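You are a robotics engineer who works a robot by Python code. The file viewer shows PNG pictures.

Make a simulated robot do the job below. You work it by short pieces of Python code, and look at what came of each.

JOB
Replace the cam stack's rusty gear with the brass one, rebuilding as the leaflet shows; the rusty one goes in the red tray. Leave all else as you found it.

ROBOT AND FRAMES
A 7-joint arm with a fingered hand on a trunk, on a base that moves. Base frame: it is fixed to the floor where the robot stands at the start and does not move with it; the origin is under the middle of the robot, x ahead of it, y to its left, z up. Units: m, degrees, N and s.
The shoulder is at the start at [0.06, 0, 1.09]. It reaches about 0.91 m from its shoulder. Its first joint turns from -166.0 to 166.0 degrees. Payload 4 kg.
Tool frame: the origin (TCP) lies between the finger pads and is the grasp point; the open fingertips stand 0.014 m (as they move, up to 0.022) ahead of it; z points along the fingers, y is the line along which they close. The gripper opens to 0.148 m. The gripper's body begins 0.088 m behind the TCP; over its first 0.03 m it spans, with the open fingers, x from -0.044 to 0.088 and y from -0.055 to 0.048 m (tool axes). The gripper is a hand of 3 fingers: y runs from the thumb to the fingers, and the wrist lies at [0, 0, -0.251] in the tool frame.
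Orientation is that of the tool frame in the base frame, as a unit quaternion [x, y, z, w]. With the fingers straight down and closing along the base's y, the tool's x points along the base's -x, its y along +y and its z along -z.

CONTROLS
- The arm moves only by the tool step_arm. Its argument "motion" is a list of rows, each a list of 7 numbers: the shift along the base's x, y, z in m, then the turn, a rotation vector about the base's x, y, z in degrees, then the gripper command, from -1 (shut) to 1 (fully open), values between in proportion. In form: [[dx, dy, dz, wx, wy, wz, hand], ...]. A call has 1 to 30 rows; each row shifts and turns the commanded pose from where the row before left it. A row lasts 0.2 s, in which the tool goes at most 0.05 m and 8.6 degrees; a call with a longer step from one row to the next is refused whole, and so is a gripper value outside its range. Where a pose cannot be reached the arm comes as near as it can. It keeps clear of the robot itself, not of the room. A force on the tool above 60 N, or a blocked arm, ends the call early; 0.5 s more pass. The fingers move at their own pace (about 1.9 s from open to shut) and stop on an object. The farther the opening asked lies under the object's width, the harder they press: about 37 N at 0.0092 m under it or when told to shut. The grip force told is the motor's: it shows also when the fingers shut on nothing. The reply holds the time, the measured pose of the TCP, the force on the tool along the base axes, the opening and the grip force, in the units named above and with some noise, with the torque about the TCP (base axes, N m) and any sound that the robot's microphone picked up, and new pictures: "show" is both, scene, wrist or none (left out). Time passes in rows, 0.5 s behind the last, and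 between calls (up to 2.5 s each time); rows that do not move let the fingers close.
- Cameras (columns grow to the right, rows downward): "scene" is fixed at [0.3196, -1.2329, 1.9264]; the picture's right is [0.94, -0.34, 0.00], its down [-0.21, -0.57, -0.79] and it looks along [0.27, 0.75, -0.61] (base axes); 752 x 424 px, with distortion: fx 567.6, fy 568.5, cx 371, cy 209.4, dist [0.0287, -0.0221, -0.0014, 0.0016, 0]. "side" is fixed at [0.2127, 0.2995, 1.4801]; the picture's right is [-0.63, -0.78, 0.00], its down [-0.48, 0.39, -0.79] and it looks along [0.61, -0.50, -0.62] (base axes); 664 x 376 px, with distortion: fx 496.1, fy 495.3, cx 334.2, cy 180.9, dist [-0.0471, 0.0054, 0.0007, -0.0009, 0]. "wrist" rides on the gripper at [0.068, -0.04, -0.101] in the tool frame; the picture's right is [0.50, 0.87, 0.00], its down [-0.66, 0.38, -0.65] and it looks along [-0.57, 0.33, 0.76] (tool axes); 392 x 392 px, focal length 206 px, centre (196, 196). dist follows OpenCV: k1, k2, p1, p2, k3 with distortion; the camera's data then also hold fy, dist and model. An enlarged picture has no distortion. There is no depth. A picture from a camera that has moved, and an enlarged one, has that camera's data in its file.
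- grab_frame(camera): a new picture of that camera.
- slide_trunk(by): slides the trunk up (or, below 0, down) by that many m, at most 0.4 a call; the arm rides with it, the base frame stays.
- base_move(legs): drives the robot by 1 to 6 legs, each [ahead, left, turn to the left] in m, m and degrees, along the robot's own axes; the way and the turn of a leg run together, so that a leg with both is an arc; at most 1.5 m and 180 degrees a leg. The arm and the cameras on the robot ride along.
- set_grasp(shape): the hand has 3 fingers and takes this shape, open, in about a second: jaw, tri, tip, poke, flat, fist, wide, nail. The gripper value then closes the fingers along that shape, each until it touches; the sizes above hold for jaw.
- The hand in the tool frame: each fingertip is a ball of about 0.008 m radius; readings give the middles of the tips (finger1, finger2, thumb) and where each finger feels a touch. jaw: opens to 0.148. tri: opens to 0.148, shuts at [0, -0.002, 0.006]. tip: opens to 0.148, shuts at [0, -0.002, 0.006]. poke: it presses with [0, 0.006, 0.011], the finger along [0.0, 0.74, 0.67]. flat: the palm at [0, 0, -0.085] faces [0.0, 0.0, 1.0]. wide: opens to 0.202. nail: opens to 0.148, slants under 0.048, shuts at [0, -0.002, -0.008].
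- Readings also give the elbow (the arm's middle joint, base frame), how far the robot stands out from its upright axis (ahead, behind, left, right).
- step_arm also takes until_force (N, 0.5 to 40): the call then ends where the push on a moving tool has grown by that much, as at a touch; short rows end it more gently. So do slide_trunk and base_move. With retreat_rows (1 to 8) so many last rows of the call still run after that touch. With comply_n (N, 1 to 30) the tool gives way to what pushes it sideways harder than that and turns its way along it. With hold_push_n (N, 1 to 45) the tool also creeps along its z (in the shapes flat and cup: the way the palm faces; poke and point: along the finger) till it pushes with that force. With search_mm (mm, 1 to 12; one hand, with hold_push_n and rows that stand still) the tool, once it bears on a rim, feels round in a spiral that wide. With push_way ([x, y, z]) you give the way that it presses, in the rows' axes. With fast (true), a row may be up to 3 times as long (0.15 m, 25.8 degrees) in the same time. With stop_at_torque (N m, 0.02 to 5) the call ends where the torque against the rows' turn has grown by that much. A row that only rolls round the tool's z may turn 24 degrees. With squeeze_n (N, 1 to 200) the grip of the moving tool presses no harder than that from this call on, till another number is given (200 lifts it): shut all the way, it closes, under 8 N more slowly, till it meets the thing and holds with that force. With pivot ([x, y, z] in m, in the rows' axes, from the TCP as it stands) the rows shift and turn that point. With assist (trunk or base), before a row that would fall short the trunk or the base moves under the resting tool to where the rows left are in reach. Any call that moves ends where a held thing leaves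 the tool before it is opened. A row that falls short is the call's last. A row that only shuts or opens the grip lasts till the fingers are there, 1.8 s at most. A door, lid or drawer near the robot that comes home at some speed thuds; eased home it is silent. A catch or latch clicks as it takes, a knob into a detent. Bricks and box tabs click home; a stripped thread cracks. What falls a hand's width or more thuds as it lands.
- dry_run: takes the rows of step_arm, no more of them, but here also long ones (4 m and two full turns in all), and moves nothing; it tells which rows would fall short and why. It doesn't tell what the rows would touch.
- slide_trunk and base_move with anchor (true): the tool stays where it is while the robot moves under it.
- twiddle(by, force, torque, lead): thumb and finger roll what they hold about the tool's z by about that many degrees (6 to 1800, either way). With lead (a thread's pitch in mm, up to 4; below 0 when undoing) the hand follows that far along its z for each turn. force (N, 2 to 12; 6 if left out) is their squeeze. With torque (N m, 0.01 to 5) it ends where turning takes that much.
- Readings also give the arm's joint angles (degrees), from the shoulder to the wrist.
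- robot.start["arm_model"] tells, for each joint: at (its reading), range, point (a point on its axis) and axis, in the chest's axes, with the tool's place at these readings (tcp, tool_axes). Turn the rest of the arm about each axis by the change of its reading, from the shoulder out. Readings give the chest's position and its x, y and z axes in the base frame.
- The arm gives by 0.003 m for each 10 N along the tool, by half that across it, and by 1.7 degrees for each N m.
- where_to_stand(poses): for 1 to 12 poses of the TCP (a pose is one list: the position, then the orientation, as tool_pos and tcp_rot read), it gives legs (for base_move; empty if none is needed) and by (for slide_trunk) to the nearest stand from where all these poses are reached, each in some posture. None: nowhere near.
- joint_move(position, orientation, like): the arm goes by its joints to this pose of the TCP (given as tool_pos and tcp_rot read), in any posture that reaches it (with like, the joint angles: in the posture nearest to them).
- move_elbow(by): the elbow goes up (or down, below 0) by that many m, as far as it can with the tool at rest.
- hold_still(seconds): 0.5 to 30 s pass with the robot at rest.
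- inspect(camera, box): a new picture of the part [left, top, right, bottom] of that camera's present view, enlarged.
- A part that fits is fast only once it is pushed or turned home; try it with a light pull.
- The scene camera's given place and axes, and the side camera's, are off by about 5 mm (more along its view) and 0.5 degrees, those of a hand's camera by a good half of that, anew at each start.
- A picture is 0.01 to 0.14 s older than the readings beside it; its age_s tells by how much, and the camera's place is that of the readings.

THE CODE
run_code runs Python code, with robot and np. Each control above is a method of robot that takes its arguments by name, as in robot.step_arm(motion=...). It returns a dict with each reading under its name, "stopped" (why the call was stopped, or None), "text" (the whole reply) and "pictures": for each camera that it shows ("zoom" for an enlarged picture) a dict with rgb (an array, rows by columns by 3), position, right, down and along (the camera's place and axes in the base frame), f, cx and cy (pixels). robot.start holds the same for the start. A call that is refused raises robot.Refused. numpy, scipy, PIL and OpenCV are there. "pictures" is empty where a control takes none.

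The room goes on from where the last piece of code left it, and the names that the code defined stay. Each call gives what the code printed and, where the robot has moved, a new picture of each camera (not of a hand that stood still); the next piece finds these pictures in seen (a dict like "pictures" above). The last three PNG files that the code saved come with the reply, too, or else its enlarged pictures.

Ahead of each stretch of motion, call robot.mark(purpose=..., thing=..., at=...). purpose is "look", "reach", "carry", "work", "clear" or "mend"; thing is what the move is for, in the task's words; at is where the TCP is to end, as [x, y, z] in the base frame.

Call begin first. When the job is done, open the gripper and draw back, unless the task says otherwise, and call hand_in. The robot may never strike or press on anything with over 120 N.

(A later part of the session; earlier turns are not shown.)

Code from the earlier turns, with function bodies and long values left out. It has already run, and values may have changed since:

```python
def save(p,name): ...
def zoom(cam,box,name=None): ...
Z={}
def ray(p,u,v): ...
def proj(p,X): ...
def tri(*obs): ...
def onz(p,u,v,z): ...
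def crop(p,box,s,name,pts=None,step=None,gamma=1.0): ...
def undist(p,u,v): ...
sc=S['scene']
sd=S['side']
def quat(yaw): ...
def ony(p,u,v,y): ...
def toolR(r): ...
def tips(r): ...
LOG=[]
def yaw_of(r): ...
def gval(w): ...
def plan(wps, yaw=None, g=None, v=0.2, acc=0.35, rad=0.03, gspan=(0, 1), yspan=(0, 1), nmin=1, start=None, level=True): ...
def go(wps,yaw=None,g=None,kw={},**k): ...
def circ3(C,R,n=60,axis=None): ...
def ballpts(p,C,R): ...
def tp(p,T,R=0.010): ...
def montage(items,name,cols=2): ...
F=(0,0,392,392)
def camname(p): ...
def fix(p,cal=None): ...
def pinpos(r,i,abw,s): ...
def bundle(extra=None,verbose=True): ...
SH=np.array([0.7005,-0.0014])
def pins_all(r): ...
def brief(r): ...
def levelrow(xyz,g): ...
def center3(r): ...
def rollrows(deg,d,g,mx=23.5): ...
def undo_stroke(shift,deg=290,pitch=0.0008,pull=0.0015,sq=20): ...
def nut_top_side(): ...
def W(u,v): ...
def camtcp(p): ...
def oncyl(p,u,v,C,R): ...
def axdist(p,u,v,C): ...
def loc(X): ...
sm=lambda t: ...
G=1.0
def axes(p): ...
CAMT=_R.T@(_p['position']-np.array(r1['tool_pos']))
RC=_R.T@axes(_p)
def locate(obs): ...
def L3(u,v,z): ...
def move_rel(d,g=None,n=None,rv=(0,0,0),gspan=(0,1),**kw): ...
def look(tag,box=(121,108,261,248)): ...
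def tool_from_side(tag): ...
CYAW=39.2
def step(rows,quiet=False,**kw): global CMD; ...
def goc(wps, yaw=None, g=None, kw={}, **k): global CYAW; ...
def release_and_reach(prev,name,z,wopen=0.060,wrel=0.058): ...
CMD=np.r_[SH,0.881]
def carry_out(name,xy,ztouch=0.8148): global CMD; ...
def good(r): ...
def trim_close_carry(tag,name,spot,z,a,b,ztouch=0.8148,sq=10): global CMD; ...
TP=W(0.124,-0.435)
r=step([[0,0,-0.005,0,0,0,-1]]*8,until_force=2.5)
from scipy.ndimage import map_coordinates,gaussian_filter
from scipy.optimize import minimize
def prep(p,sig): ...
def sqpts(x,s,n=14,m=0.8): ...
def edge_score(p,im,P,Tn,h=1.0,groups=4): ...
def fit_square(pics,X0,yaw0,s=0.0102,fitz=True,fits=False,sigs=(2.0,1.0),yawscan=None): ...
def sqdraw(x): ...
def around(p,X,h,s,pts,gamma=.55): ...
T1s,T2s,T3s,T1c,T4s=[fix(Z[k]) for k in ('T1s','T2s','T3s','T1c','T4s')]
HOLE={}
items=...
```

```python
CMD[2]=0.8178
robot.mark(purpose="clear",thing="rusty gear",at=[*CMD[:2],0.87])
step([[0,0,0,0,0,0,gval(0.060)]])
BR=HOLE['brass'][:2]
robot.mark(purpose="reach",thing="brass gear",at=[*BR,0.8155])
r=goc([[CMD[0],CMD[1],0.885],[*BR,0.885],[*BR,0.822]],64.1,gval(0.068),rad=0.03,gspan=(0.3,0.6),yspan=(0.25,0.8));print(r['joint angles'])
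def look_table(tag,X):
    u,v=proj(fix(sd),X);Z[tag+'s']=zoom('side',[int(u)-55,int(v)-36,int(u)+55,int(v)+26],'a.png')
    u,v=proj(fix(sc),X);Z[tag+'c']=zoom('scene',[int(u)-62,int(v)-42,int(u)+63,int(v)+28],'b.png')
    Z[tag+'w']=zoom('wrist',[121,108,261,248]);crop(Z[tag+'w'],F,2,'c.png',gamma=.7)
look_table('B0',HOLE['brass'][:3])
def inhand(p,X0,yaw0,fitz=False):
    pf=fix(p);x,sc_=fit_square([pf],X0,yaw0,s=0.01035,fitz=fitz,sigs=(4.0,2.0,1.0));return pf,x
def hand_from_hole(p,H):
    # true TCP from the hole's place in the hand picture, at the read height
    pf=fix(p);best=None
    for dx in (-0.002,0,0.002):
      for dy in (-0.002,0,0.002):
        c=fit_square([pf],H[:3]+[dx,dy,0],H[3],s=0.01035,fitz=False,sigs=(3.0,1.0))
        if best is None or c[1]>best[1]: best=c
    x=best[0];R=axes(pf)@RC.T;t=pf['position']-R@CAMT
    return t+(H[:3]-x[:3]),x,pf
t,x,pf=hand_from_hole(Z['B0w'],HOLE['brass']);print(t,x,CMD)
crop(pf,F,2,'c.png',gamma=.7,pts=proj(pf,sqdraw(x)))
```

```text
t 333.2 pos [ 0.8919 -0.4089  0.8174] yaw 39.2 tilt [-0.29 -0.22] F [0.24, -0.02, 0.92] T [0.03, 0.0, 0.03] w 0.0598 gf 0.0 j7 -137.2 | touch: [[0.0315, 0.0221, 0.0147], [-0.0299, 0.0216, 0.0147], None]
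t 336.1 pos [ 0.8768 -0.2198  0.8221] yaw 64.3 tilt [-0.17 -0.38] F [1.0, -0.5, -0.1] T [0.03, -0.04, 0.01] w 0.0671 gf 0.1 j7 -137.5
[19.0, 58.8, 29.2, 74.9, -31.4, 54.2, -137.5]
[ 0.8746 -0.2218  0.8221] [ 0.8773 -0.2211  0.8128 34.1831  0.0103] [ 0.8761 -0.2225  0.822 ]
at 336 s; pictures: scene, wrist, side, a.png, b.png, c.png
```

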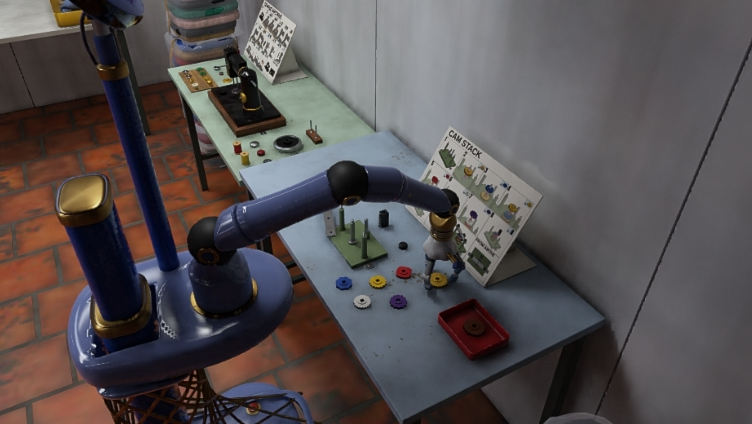

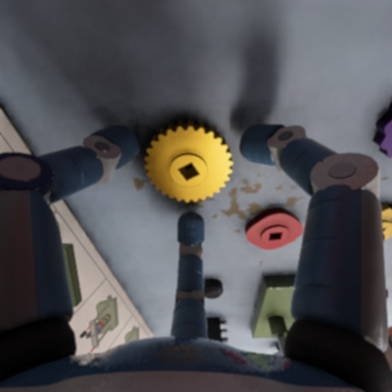

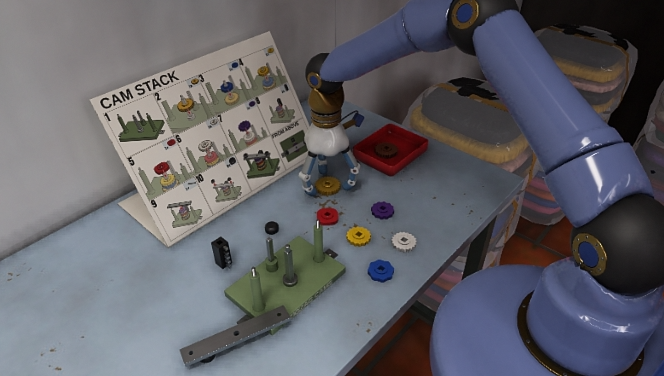

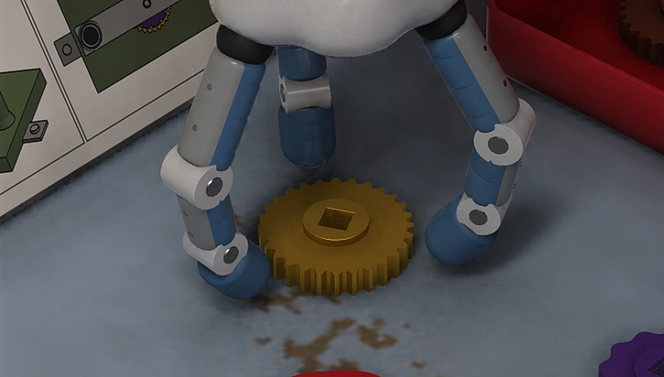

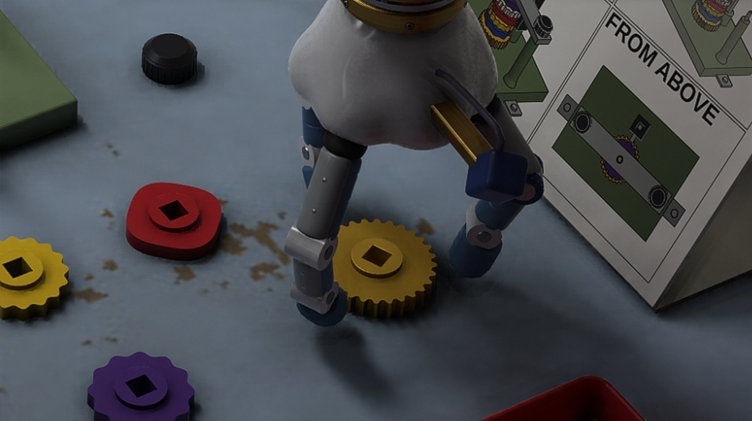

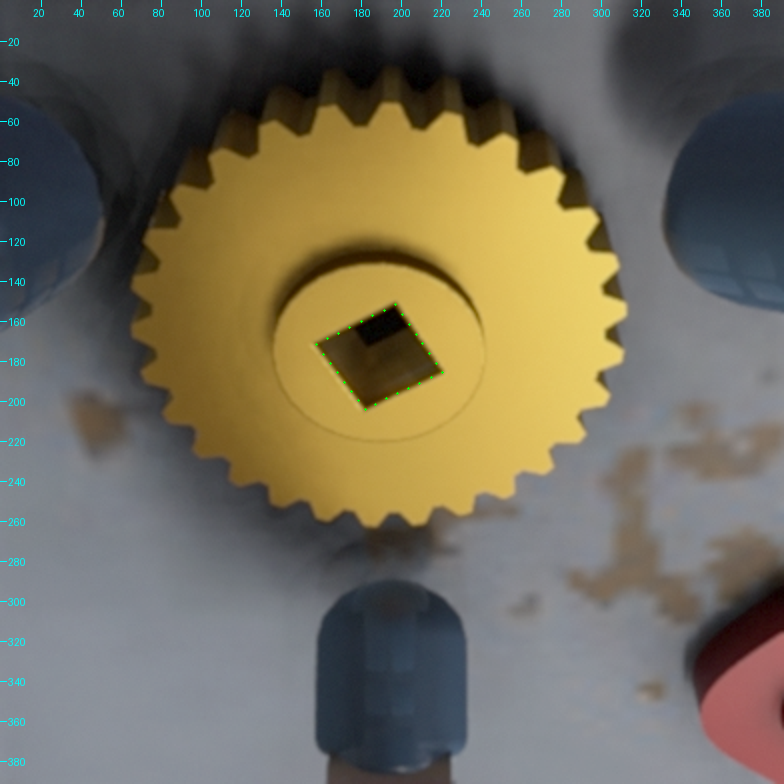

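```python
def pick_down(H,t,sq=10,z0=0.8148):
    global CMD
    d=H[:2]-t[:2]
    r=step([[*d,-0.003,0,0,0,G],[0,0,-0.003,0,0,0,G],[0,0,-0.002,0,0,0,G],[0,0,-0.002,0,0,0,G],[0,0,-0.002,0,0,0,G],[0,0,0.0009,0,0,0,G]],until_force=1.5,retreat_rows=1)
    CMD=np.r_[H[:2],z0+0.0009]
    r=step([[0,0,0,0,0,0,-1]],squeeze_n=sq);print(r['fingertips'])
    return r
r=pick_down(HOLE['brass'],t,sq=12)
look_table('B1',HOLE['brass'][:3])
```

```text
t 337.8 pos [ 0.8784 -0.2225  0.8175] yaw 64.3 tilt [ 0.02 -0.25] F [-0.2, -0.2, 0.5] T [-0.01, -0.02, 0.02] w 0.067 gf 0.0 j7 -137.7 | a touch in row 4; it went on from row 6: 
t 339.3 pos [ 0.8786 -0.2225  0.8173] yaw 64.0 tilt [-0.01 -0.41] F [-0.02, -0.21, -0.03] T [-0.05, 0.03, -0.01] w 0.05 gf 11.8 j7 -137.6 | touch: [[0.0236, 0.0152, 0.0065], [-0.0243, 0.014, 0.0063], [-0.0002, -0.0259, 0.0064]]
[[0.0288, 0.0166, 0.0054], [-0.0285, 0.0156, 0.0064], [-0.0005, -0.0308, 0.0052]]
at 339 s; pictures: scene, wrist, side, a.png, b.png, c.png
```

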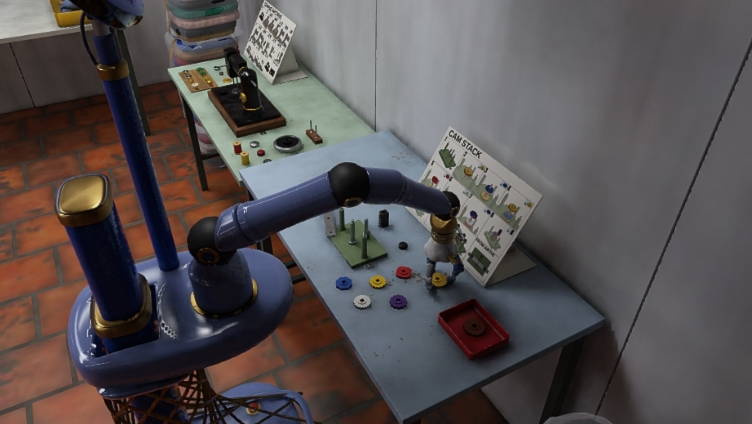

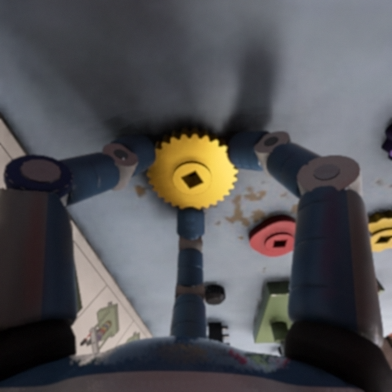

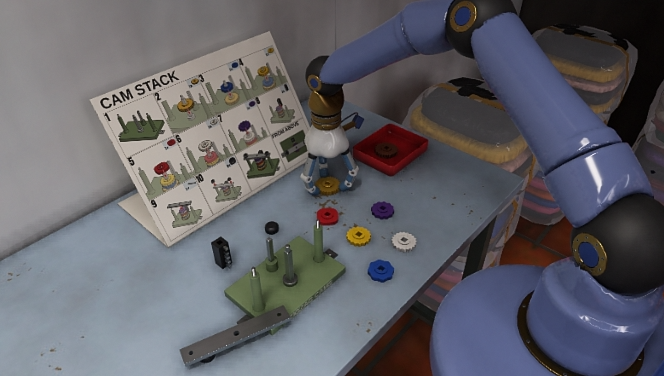

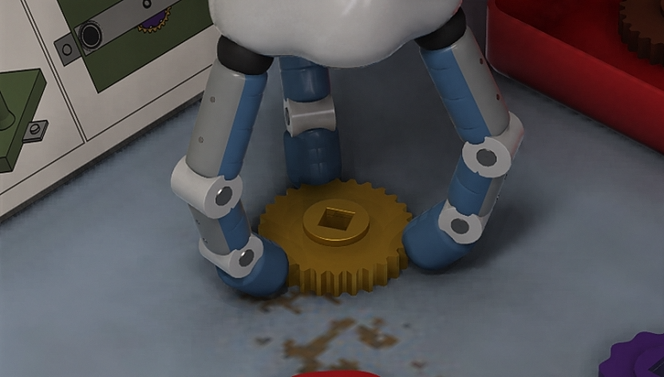

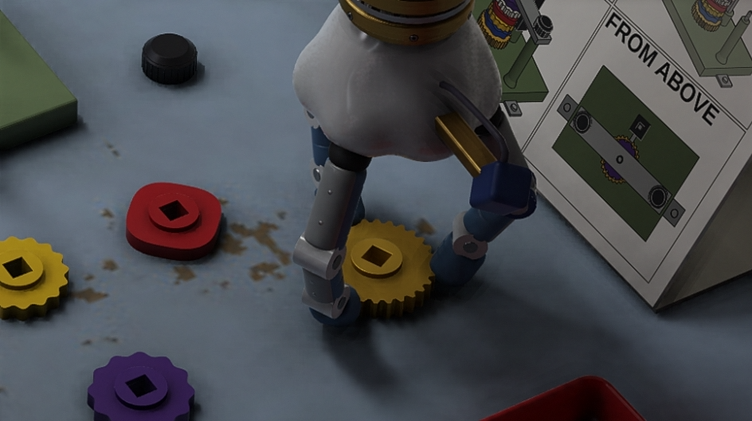

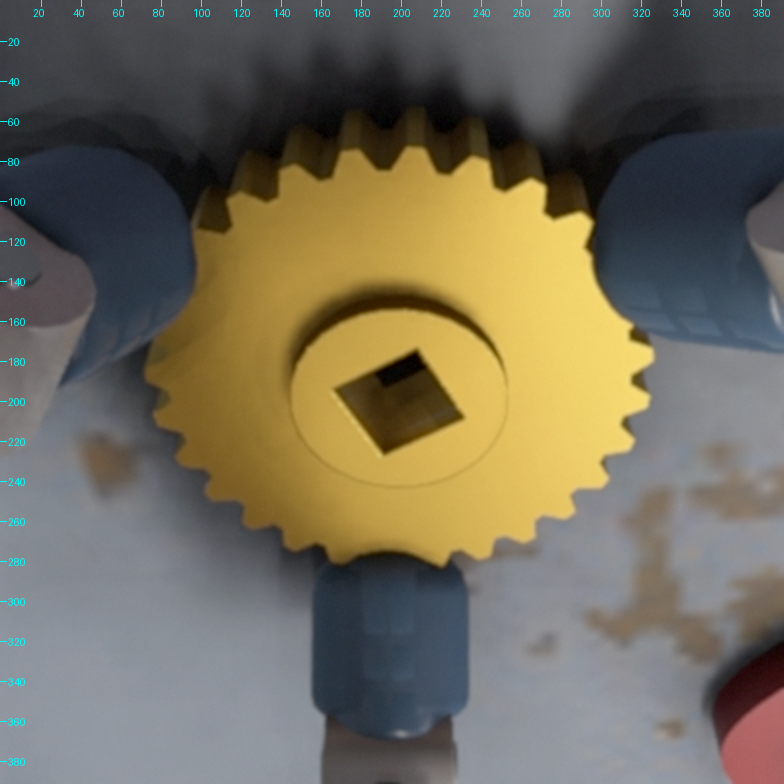

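```python
def carry_in(name,tag,H,zseat,dyaw=0.0,off=(0,0)):
    robot.mark(purpose="carry",thing=name,at=[*SH,zseat])
    z0=CMD[2];xy=SH+np.array(off)
    r=goc([[CMD[0],CMD[1],0.948],[*xy,0.948],[*xy,z0+0.108]],CYAW+dyaw,rad=0.03,v=0.16,acc=0.25,yspan=(0.2,0.75));print(r['fingertips'])
    return measure(tag,np.r_[xy,H[2]+0.108])
def measure(tag,X0,yaw=9.2):
    Z[tag+'s']=zoom('side',[232,198,342,260]);Z[tag+'c']=zoom('scene',[290,180,415,250]);Z[tag+'w']=zoom('wrist',[121,108,261,248])
    ps,pc,pw=fix(Z[tag+'s']),fix(Z[tag+'c']),fix(Z[tag+'w'])
    best=None
    for d in ([0,0,0],[.0015,0,0],[-.0015,0,0],[0,.0015,0],[0,-.0015,0],[0,0,.0015],[0,0,-.0015]):
        c=fit_square([ps,pc],np.array(X0)+d,yaw,s=0.01035,sigs=(3.0,1.5,0.8))
        if best is None or c[1]>best[1]: best=c
    x=best[0];print('hole',loc(x[:3]),'yaw',round(x[3],1),'score',round(best[1],2))
    xw=max((fit_square([pw],x[:3]+d,yaw,s=0.01035,fitz=False,sigs=(4.0,2.0,1.0)) for d in ([0,0,0],[0,.002,0],[.002,.002,0],[-.002,0,0])),key=lambda a:a[1])[0];print('wrist yaw',round(xw[3],1),'offset',xw[:2]-x[:2])
    rim=circ3(x[:3],0.011)
    montage([around(ps,x[:3],120,3,np.vstack([sqdraw(x),rim])),around(pc,x[:3],72,5,np.vstack([sqdraw(x),rim]))],'a.png')
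    crop(pw,F,2,'c.png',gamma=.7,pts=proj(pw,sqdraw(xw)))
    return x,xw
x,xw=carry_in('brass gear','B2',HOLE['brass'],0.8385,dyaw=-24.9)
```

```text
t 342.5 pos [ 0.7798 -0.0964  0.9489] yaw 43.1 tilt [-0.06 -0.15] F [0.6, -0.5, -0.1] T [-0.05, 0.0, 0.0] w 0.0248 gf 0.1 j7 -104.9 STOP stopped in row 14: the held thing left the tool; the commanded pose is now the measured one | heard: thud
CMD reset
[[0.0186, 0.0098, 0.0064], [-0.0174, 0.0095, 0.0056], [0.0005, -0.0204, 0.0059]]
hole [0.0042 0.0013 0.9187] yaw 5.9 score 0.47
wrist yaw 72.8 offset [-1.7442  0.5232]
at 343 s; pictures: scene, wrist, side, a.png, c.png
```

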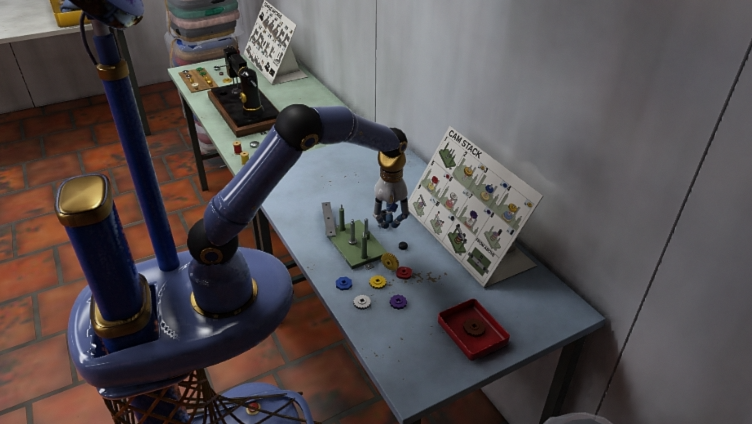

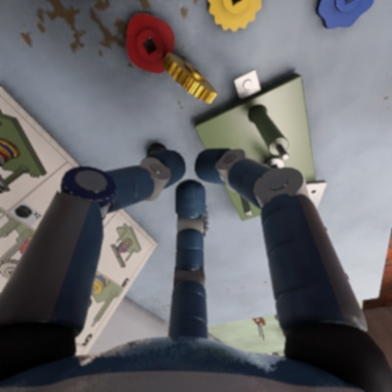

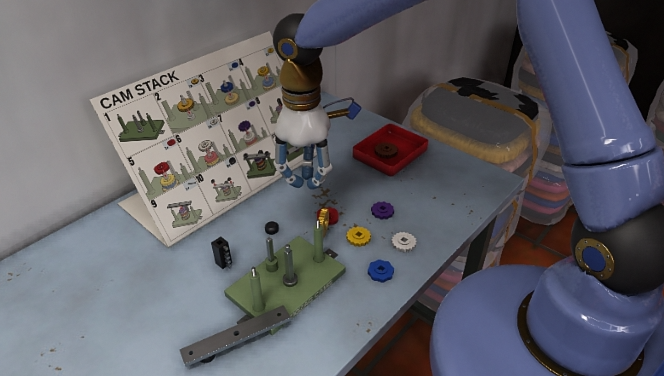

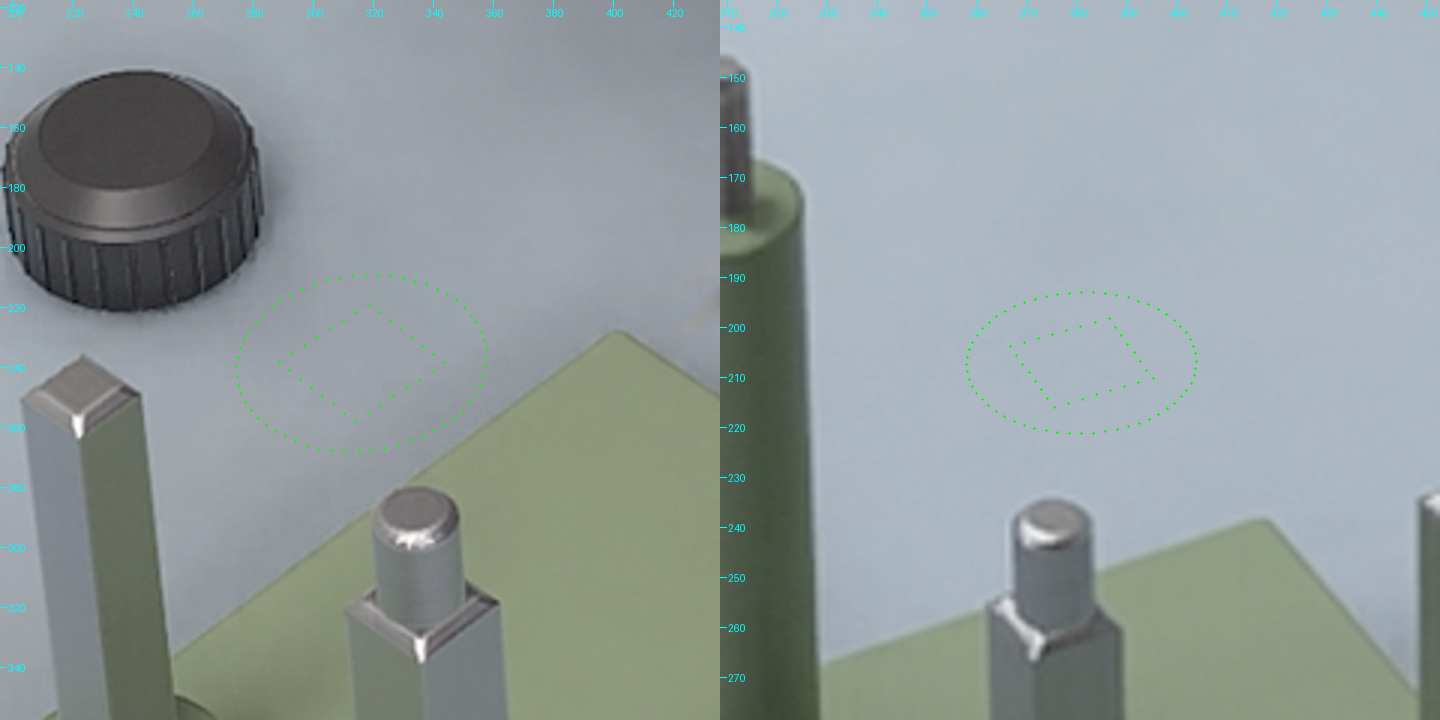

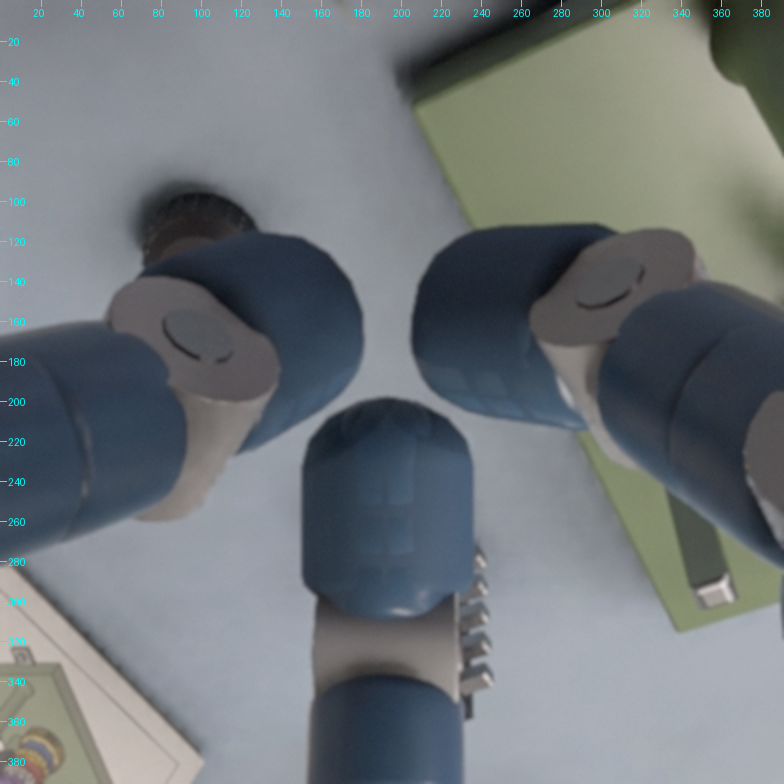

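```python
r=robot.hold_still(seconds=2.0);cur=r;brief(r)
Z['D1s']=zoom('side',[275,185,385,247],'a.png');Z['D1c']=zoom('scene',[330,235,455,305],'b.png');Z['D1w']=zoom('wrist',[110,0,270,160]);crop(Z['D1w'],F,2,'c.png',gamma=.7)
```

```text
t 345.1 pos [ 0.7793 -0.0969  0.949 ] yaw 43.1 tilt [-0.06 -0.15] F [-0.11, -0.18, 0.1] T [0.0, 0.03, 0.02] w 0.0 gf 12.3 j7 -104.9
at 345 s; pictures: scene, wrist, side, a.png, b.png, c.png
```

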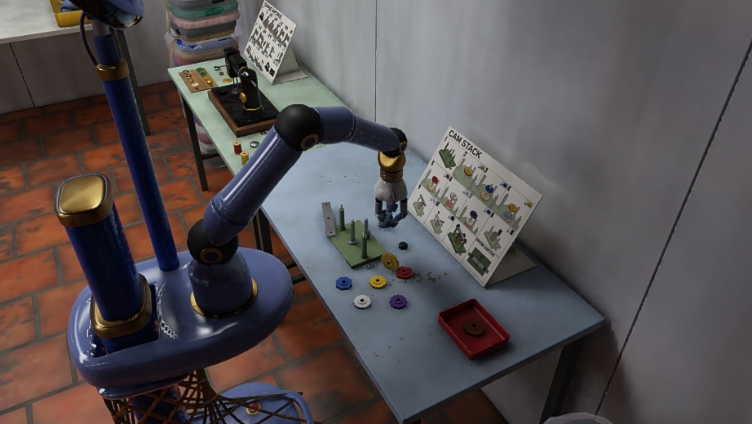

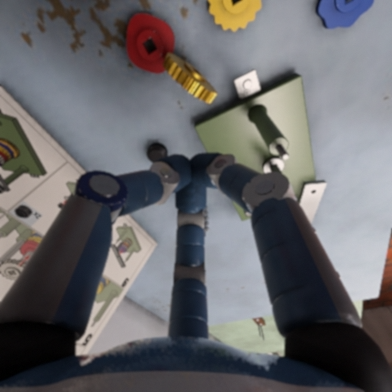

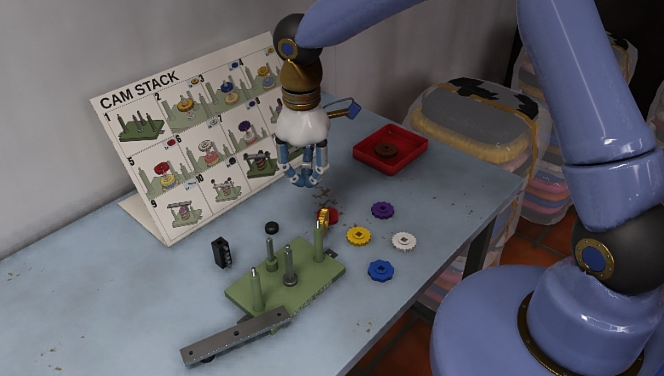

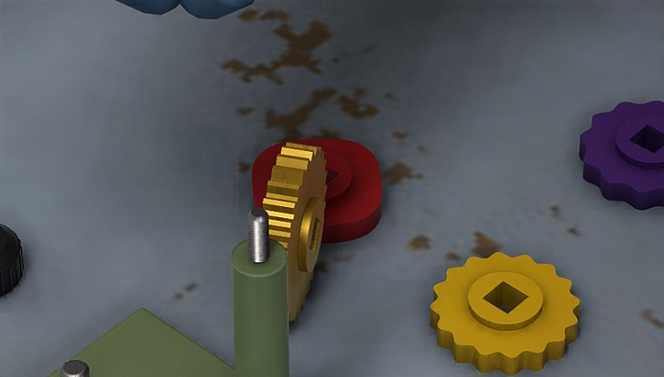

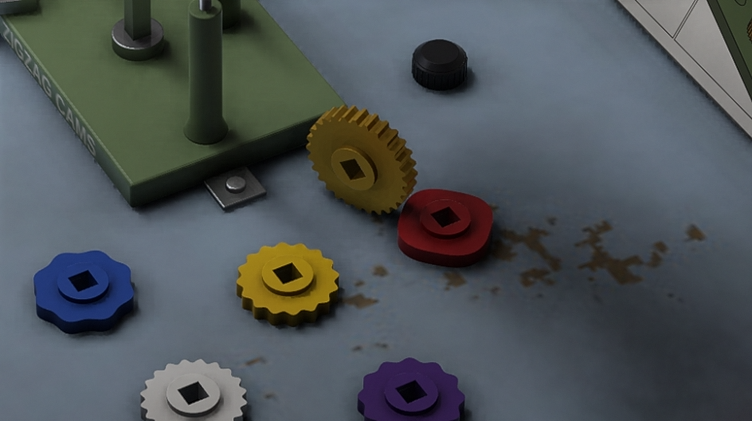

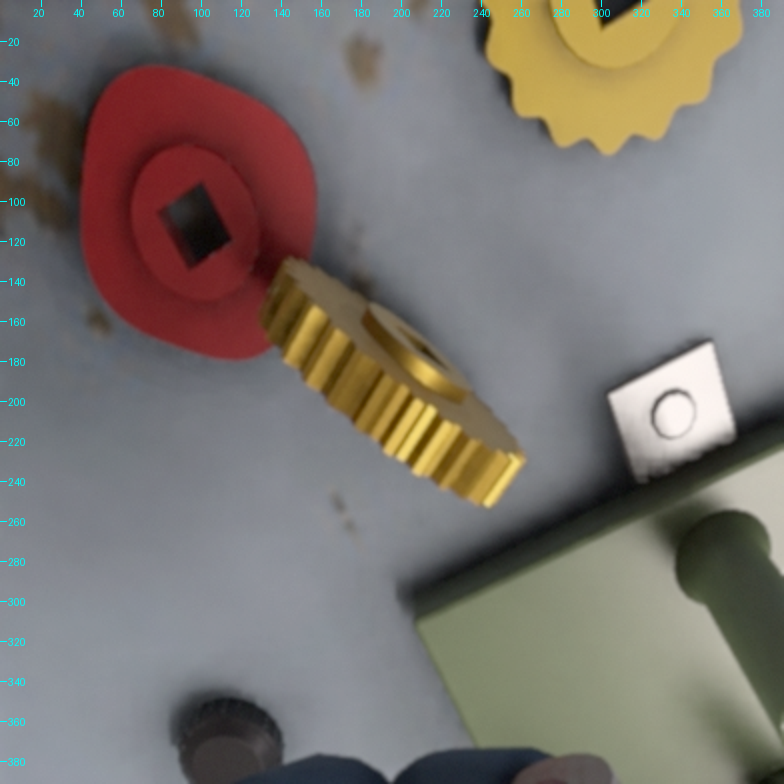

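```python
# height of the failed grip, from the hinge pins' model is not valid at this opening; use hand camera with two holes
w=Z['B1w'];pf=fix(w)
xb=fit_square([pf],HOLE['brass'][:3]+[0.001,0.001,0],34.1,s=0.01035,fitz=False,sigs=(4.,2.,1.))[0]
ub,vb=proj(pf,xb[:3]);print(ub,vb)
wf=[l for l in (seen,)][0]
for tag in ('g2w','w2w','r2w','y2w','bl2w','p2w'):
    p=fix(Z[tag]);R=axes(p)@RC.T;t=p['position']-R@CAMT
    c=max((fit_square([p],t+[dx,dy,-0.001],9.2,s=0.01035,fitz=False,sigs=(4.,2.,1.)) for dx in (-.002,0,.002) for dy in (-.002,0,.002)),key=lambda a:a[1])[0]
    print(tag,proj(p,c[:3]),round(c[3],1))
ds,dc_,dw=fix(Z['D1s']),fix(Z['D1c']),fix(Z['D1w'])
X,e=tri((ds,315,236),(dc_,352,169));print('hub',loc(X),e)
def gear_pts(X,az):
    n=np.array([np.cos(np.radians(az)),np.sin(np.radians(az)),0])
    return np.vstack([circ3(X,0.011,axis=n),circ3(X-0.003*n,0.028,axis=n),circ3(X-0.013*n,0.028,axis=n)])
Xg=X
for az in (218,):
    montage([around(ds,X,110,3,gear_pts(X,az)),around(dc_,X,70,5,gear_pts(X,az))],'a.png')
    crop(dw,(100,100,300,290),4,'b.png',gamma=.6,pts=proj(dw,gear_pts(X,az)))
a=onz(dw,141,130,0.828);b=onz(dw,262,231,0.828);d=b-a;print(np.degrees(np.arctan2(d[1],d[0])))
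```

```text
199.49488009368312 201.60844073947166
g2w [194.8601 202.8149] 10.7
w2w [192.9281 208.9127] 9.9
r2w [195.7924 202.6011] 10.2
y2w [199.1047 207.2526] 9.2
bl2w [195.8365 199.135 ] 10.2
p2w [182.772  206.1726] 10.1
hub [ 0.0416 -0.14    0.8267] [0.0002, 0.0002]
126.75754587158788
at 345 s; pictures: a.png, b.png
```

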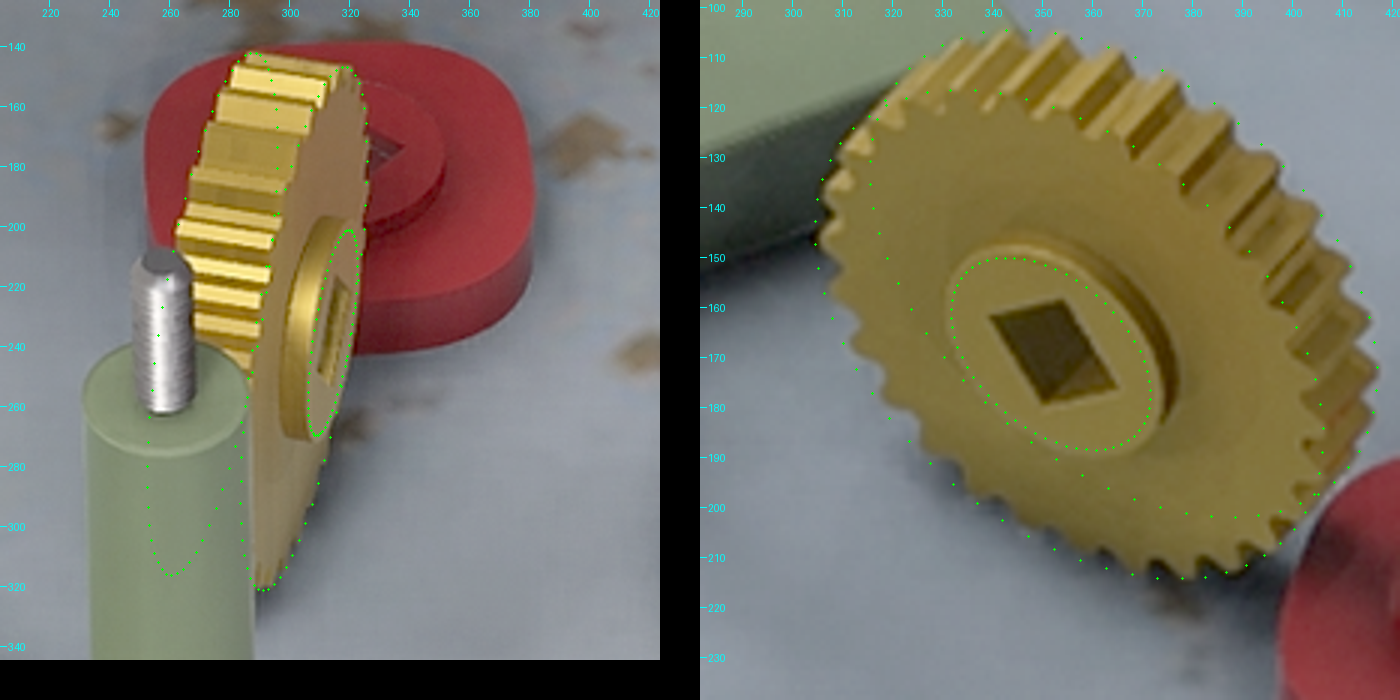

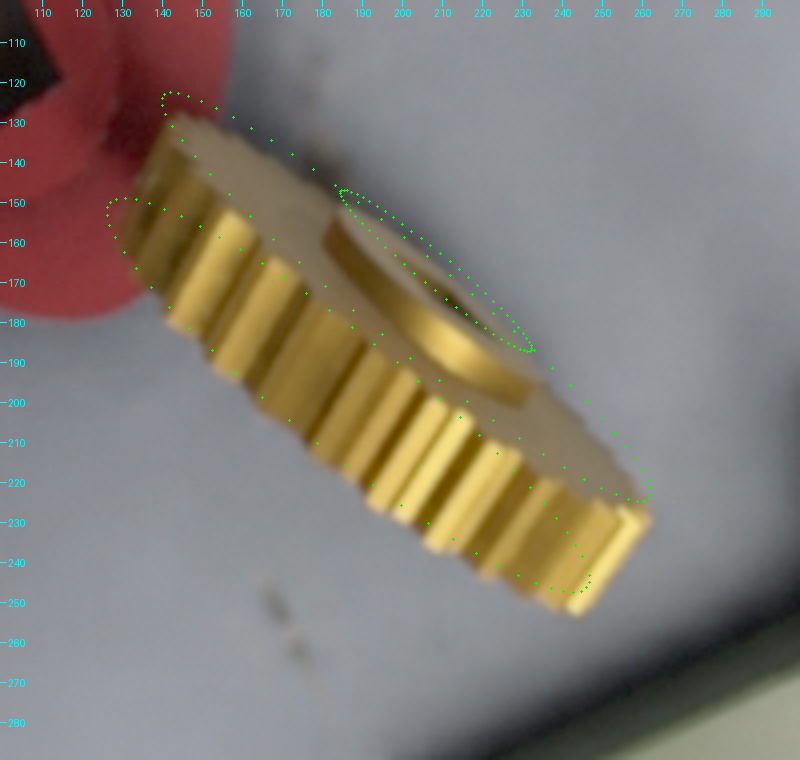

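```python
montage([(Z['B1s'],(200,60,540,300),3,dict(gamma=.6)),(Z['B1c'],(280,170,540,340),3,dict(gamma=.6)),(Z['g2s'],(190,60,440,220),4,dict(gamma=.6)),(Z['g2c'],(280,150,530,280),4,dict(gamma=.6))],'a.png')
montage([(Z['B1w'],(0,40,392,392),2,dict(gamma=.5)),(Z['g2w'],(0,40,392,392),2,dict(gamma=.5))],'b.png')
for l in LOG[-8:]: print(l['t'],l['tool_pos'],l['fingertips'],l.get('touch'),l['wrist_force'])
```

```text
323.8 [0.7012, 0.0018, 0.8374] [[0.0291, 0.0175, 0.006], [-0.0282, 0.0158, 0.0047], [0.0002, -0.0314, 0.006]] [[0.0254, 0.0141, 0.0053], [-0.0234, 0.014, 0.0045], [0.0006, -0.0269, 0.0049]] [0.4, 0.1, -0.1]
329.7 [0.8928, -0.409, 0.8528] [[0.0293, 0.0162, 0.006], [-0.0269, 0.0151, 0.0053], [0.0002, -0.0314, 0.006]] [[0.0255, 0.013, 0.0058], [-0.0224, 0.013, 0.0051], [0.0007, -0.0271, 0.0053]] [0.1, -0.3, -1.6]
331.9 [0.8919, -0.4089, 0.8174] [[0.029, 0.016, 0.005], [-0.0285, 0.0154, 0.0048], [-0.0001, -0.033, 0.0062]] [[0.0252, 0.0126, 0.0054], [-0.0228, 0.0137, 0.0061], [0.0011, -0.0279, 0.0059]] [-0.3, -0.1, -1.2]
333.2 [0.8919, -0.4089, 0.8174] [[0.0344, 0.0176, 0.0057], [-0.0325, 0.0183, 0.004], [0.0004, -0.0364, 0.0056]] [[0.0315, 0.0221, 0.0147], [-0.0299, 0.0216, 0.0147], None] [-0.1, -0.8, 1.7]
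336.1 [0.8768, -0.2198, 0.8221] [[0.0353, 0.02, 0.0057], [-0.036, 0.0209, 0.0059], [-0.0006, -0.0406, 0.0063]] None [1.0, -0.5, -0.1]
337.8 [0.8784, -0.2225, 0.8175] [[0.0353, 0.02, 0.0057], [-0.036, 0.0209, 0.0059], [-0.0006, -0.0406, 0.0063]] None [-0.2, -0.2, 0.5]
339.3 [0.8786, -0.2225, 0.8173] [[0.0288, 0.0166, 0.0054], [-0.0285, 0.0156, 0.0064], [-0.0005, -0.0308, 0.0052]] [[0.0236, 0.0152, 0.0065], [-0.0243, 0.014, 0.0063], [-0.0002, -0.0259, 0.0064]] [-0.2, 0.7, -0.4]
342.5 [0.7798, -0.0964, 0.9489] [[0.0186, 0.0098, 0.0064], [-0.0174, 0.0095, 0.0056], [0.0005, -0.0204, 0.0059]] None [0.6, -0.5, -0.1]
at 345 s; pictures: b.png
```

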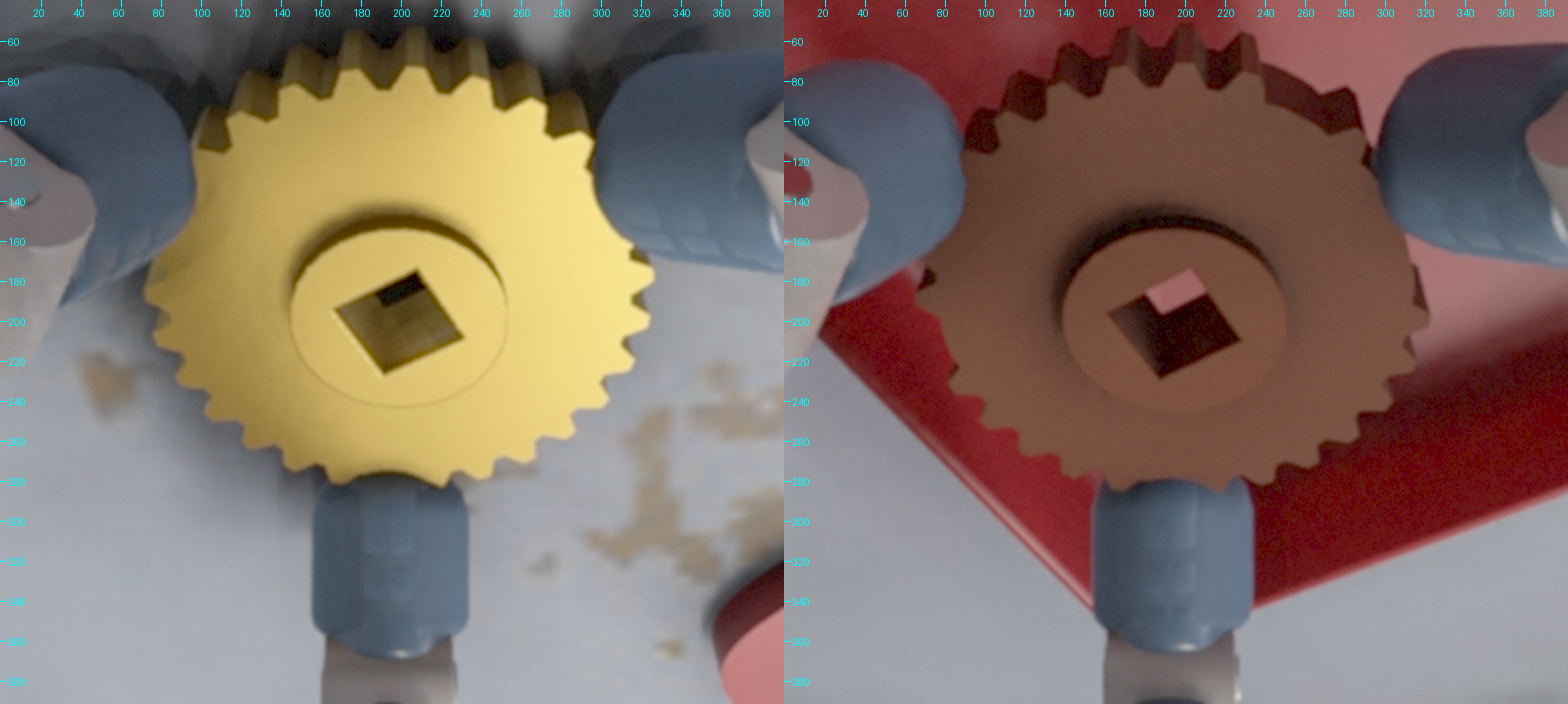

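```python
CMD=np.array(cur['tool_pos'])+[-0.0005,-0.0013,0];CYAW=yaw_of(cur);G=-1.0
fd=np.array([np.cos(np.radians(38)),np.sin(np.radians(38))])
GC=Xg[:2]+0.008*fd;GT=GC-0.0037*fd
robot.mark(purpose="mend",thing="brass gear",at=[*GT,0.848])
r=goc([[*GT,0.92],[*GT,0.876]],8.0,gval(0.042),rad=0.03,gspan=(0,0.01),yspan=(0,0.85))
Z['E0s']=zoom('side',[275,170,385,232],'a.png');Z['E0c']=zoom('scene',[330,215,455,285],'b.png');Z['E0w']=zoom('wrist',[111,68,271,228])
p=fix(Z['E0w']);crop(p,F,2,'c.png',gamma=.6,pts=proj(p,gear_pts(Xg,218)));print(r['fingertips'])
```

```text
t 347.1 pos [ 0.7695 -0.1286  0.877 ] yaw 8.5 tilt [-0.57 -0.04] F [0.4, 0.9, 0.2] T [0.0, -0.02, 0.0] w 0.0429 gf 0.1 j7 -75.8
[[0.0247, 0.0147, 0.0057], [-0.0246, 0.0132, 0.0063], [-0.0001, -0.0286, 0.0059]]
at 347 s; pictures: scene, wrist, side, a.png, b.png, c.png
```

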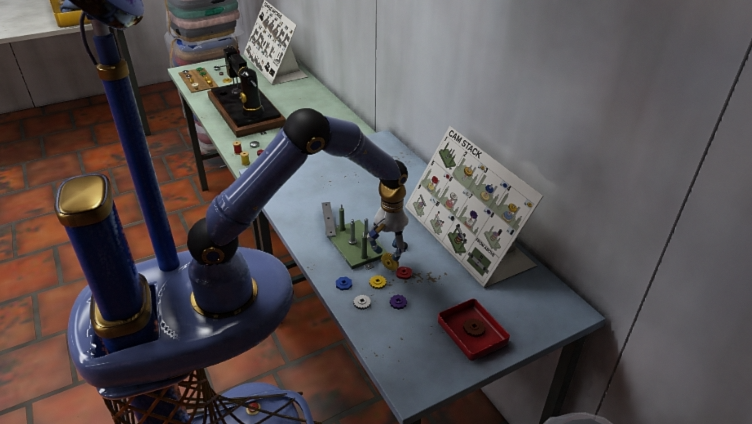

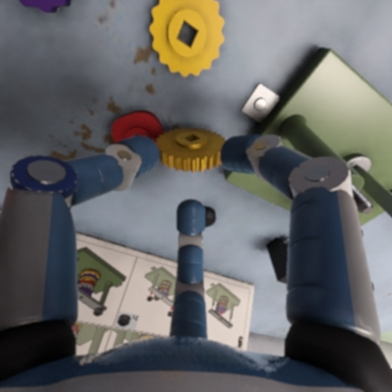

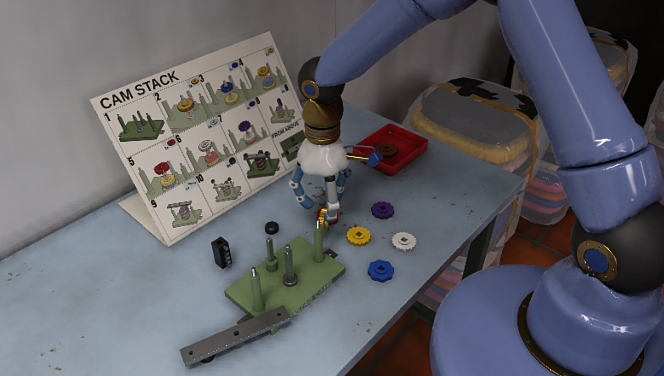

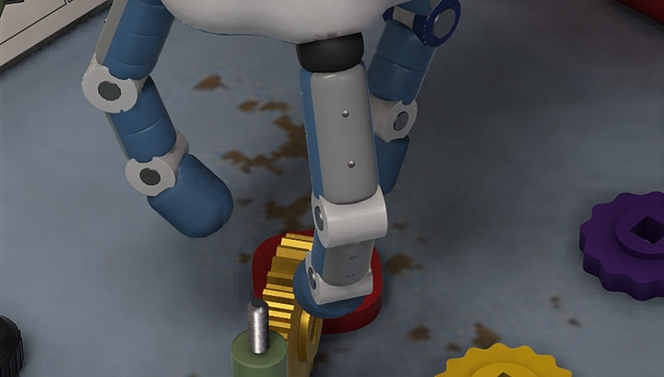

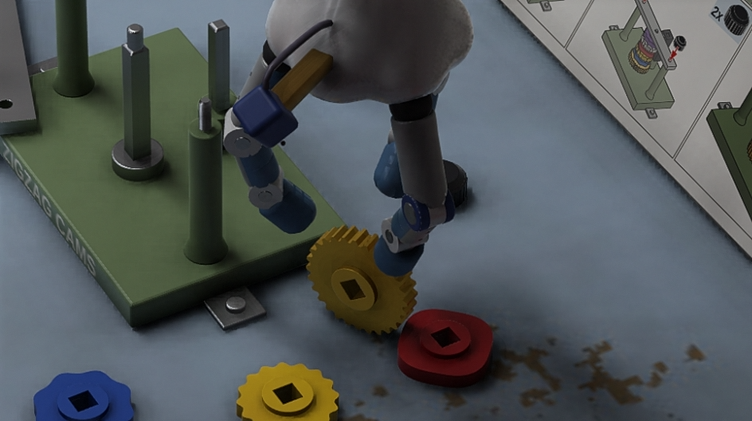

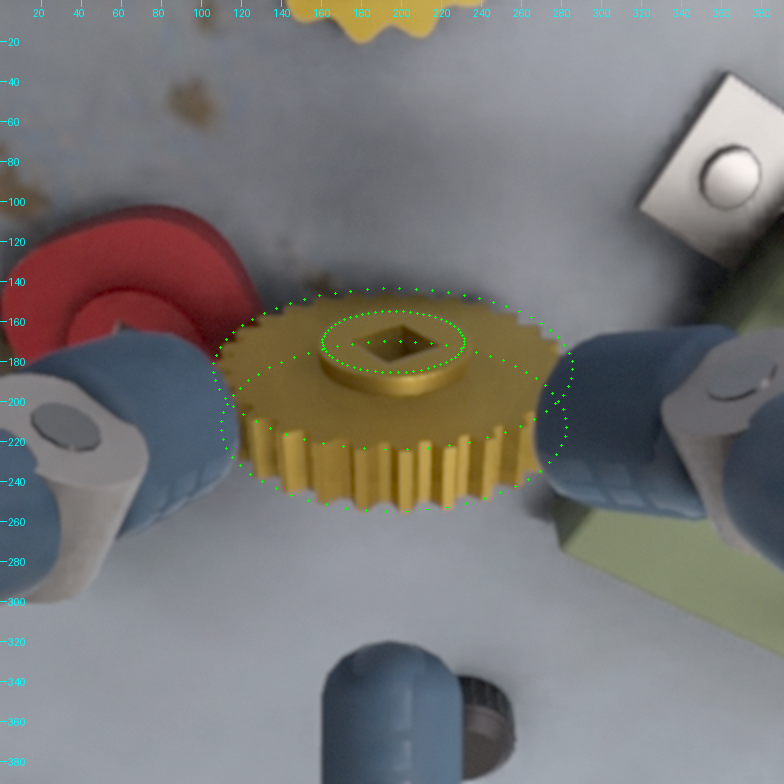

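```python
pf=fix(Z['E0w']);R=axes(pf)@RC.T;t=pf['position']-R@CAMT;print(t,GT)
r=move_rel([*(np.clip(GT-t[:2],-0.002,0.002)*0.7),0.8475-t[2]])
r=step([[0,0,0,0,0,0,-1]],squeeze_n=14);print(r['fingertips'])
r=robot.hold_still(seconds=0.6);cur=r;brief(r);print(r['fingertips'])
Z['E1s']=zoom('side',[275,180,385,242],'a.png');Z['E1c']=zoom('scene',[330,220,455,290],'b.png');Z['E1w']=zoom('wrist',[121,98,261,238]);crop(Z['E1w'],F,2,'c.png',gamma=.6)
```

```text
[ 0.7686 -0.129   0.8754] [ 0.7674 -0.1303]
t 348.1 pos [ 0.7683 -0.1288  0.8481] yaw 8.0 tilt [-0.57 -0.04] F [0.7, 0.2, 0.0] T [0.01, 0.0, -0.04] w 0.043 gf 0.1 j7 -74.2
t 349.8 pos [ 0.7681 -0.1288  0.8482] yaw 8.0 tilt [-0.46 -0.03] F [0.06, -0.11, 0.2] T [0.0, -0.03, 0.03] w 0.0132 gf 0.1 j7 -74.2 | touch: [[0.006, 0.0081, 0.0064], [-0.0096, 0.0055, 0.0061], None]
[[0.0124, 0.0058, 0.0055], [-0.0147, 0.0088, 0.0059], [0.0, -0.0137, 0.0059]]
t 350.4 pos [ 0.768  -0.1289  0.8482] yaw 8.0 tilt [-0.56 -0.15] F [-0.59, -0.17, 1.04] T [0.01, 0.03, -0.02] w 0.012 gf 9.3 j7 -74.1 | touch: [[0.0039, 0.0036, 0.008], [-0.0096, 0.0041, 0.0062], [-0.0033, -0.0068, 0.0076]]
[[0.0081, 0.0023, 0.0051], [-0.0133, 0.0071, 0.0064], [0.0004, -0.0107, 0.0042]]
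at 350 s; pictures: scene, wrist, side, a.png, b.png, c.png
```

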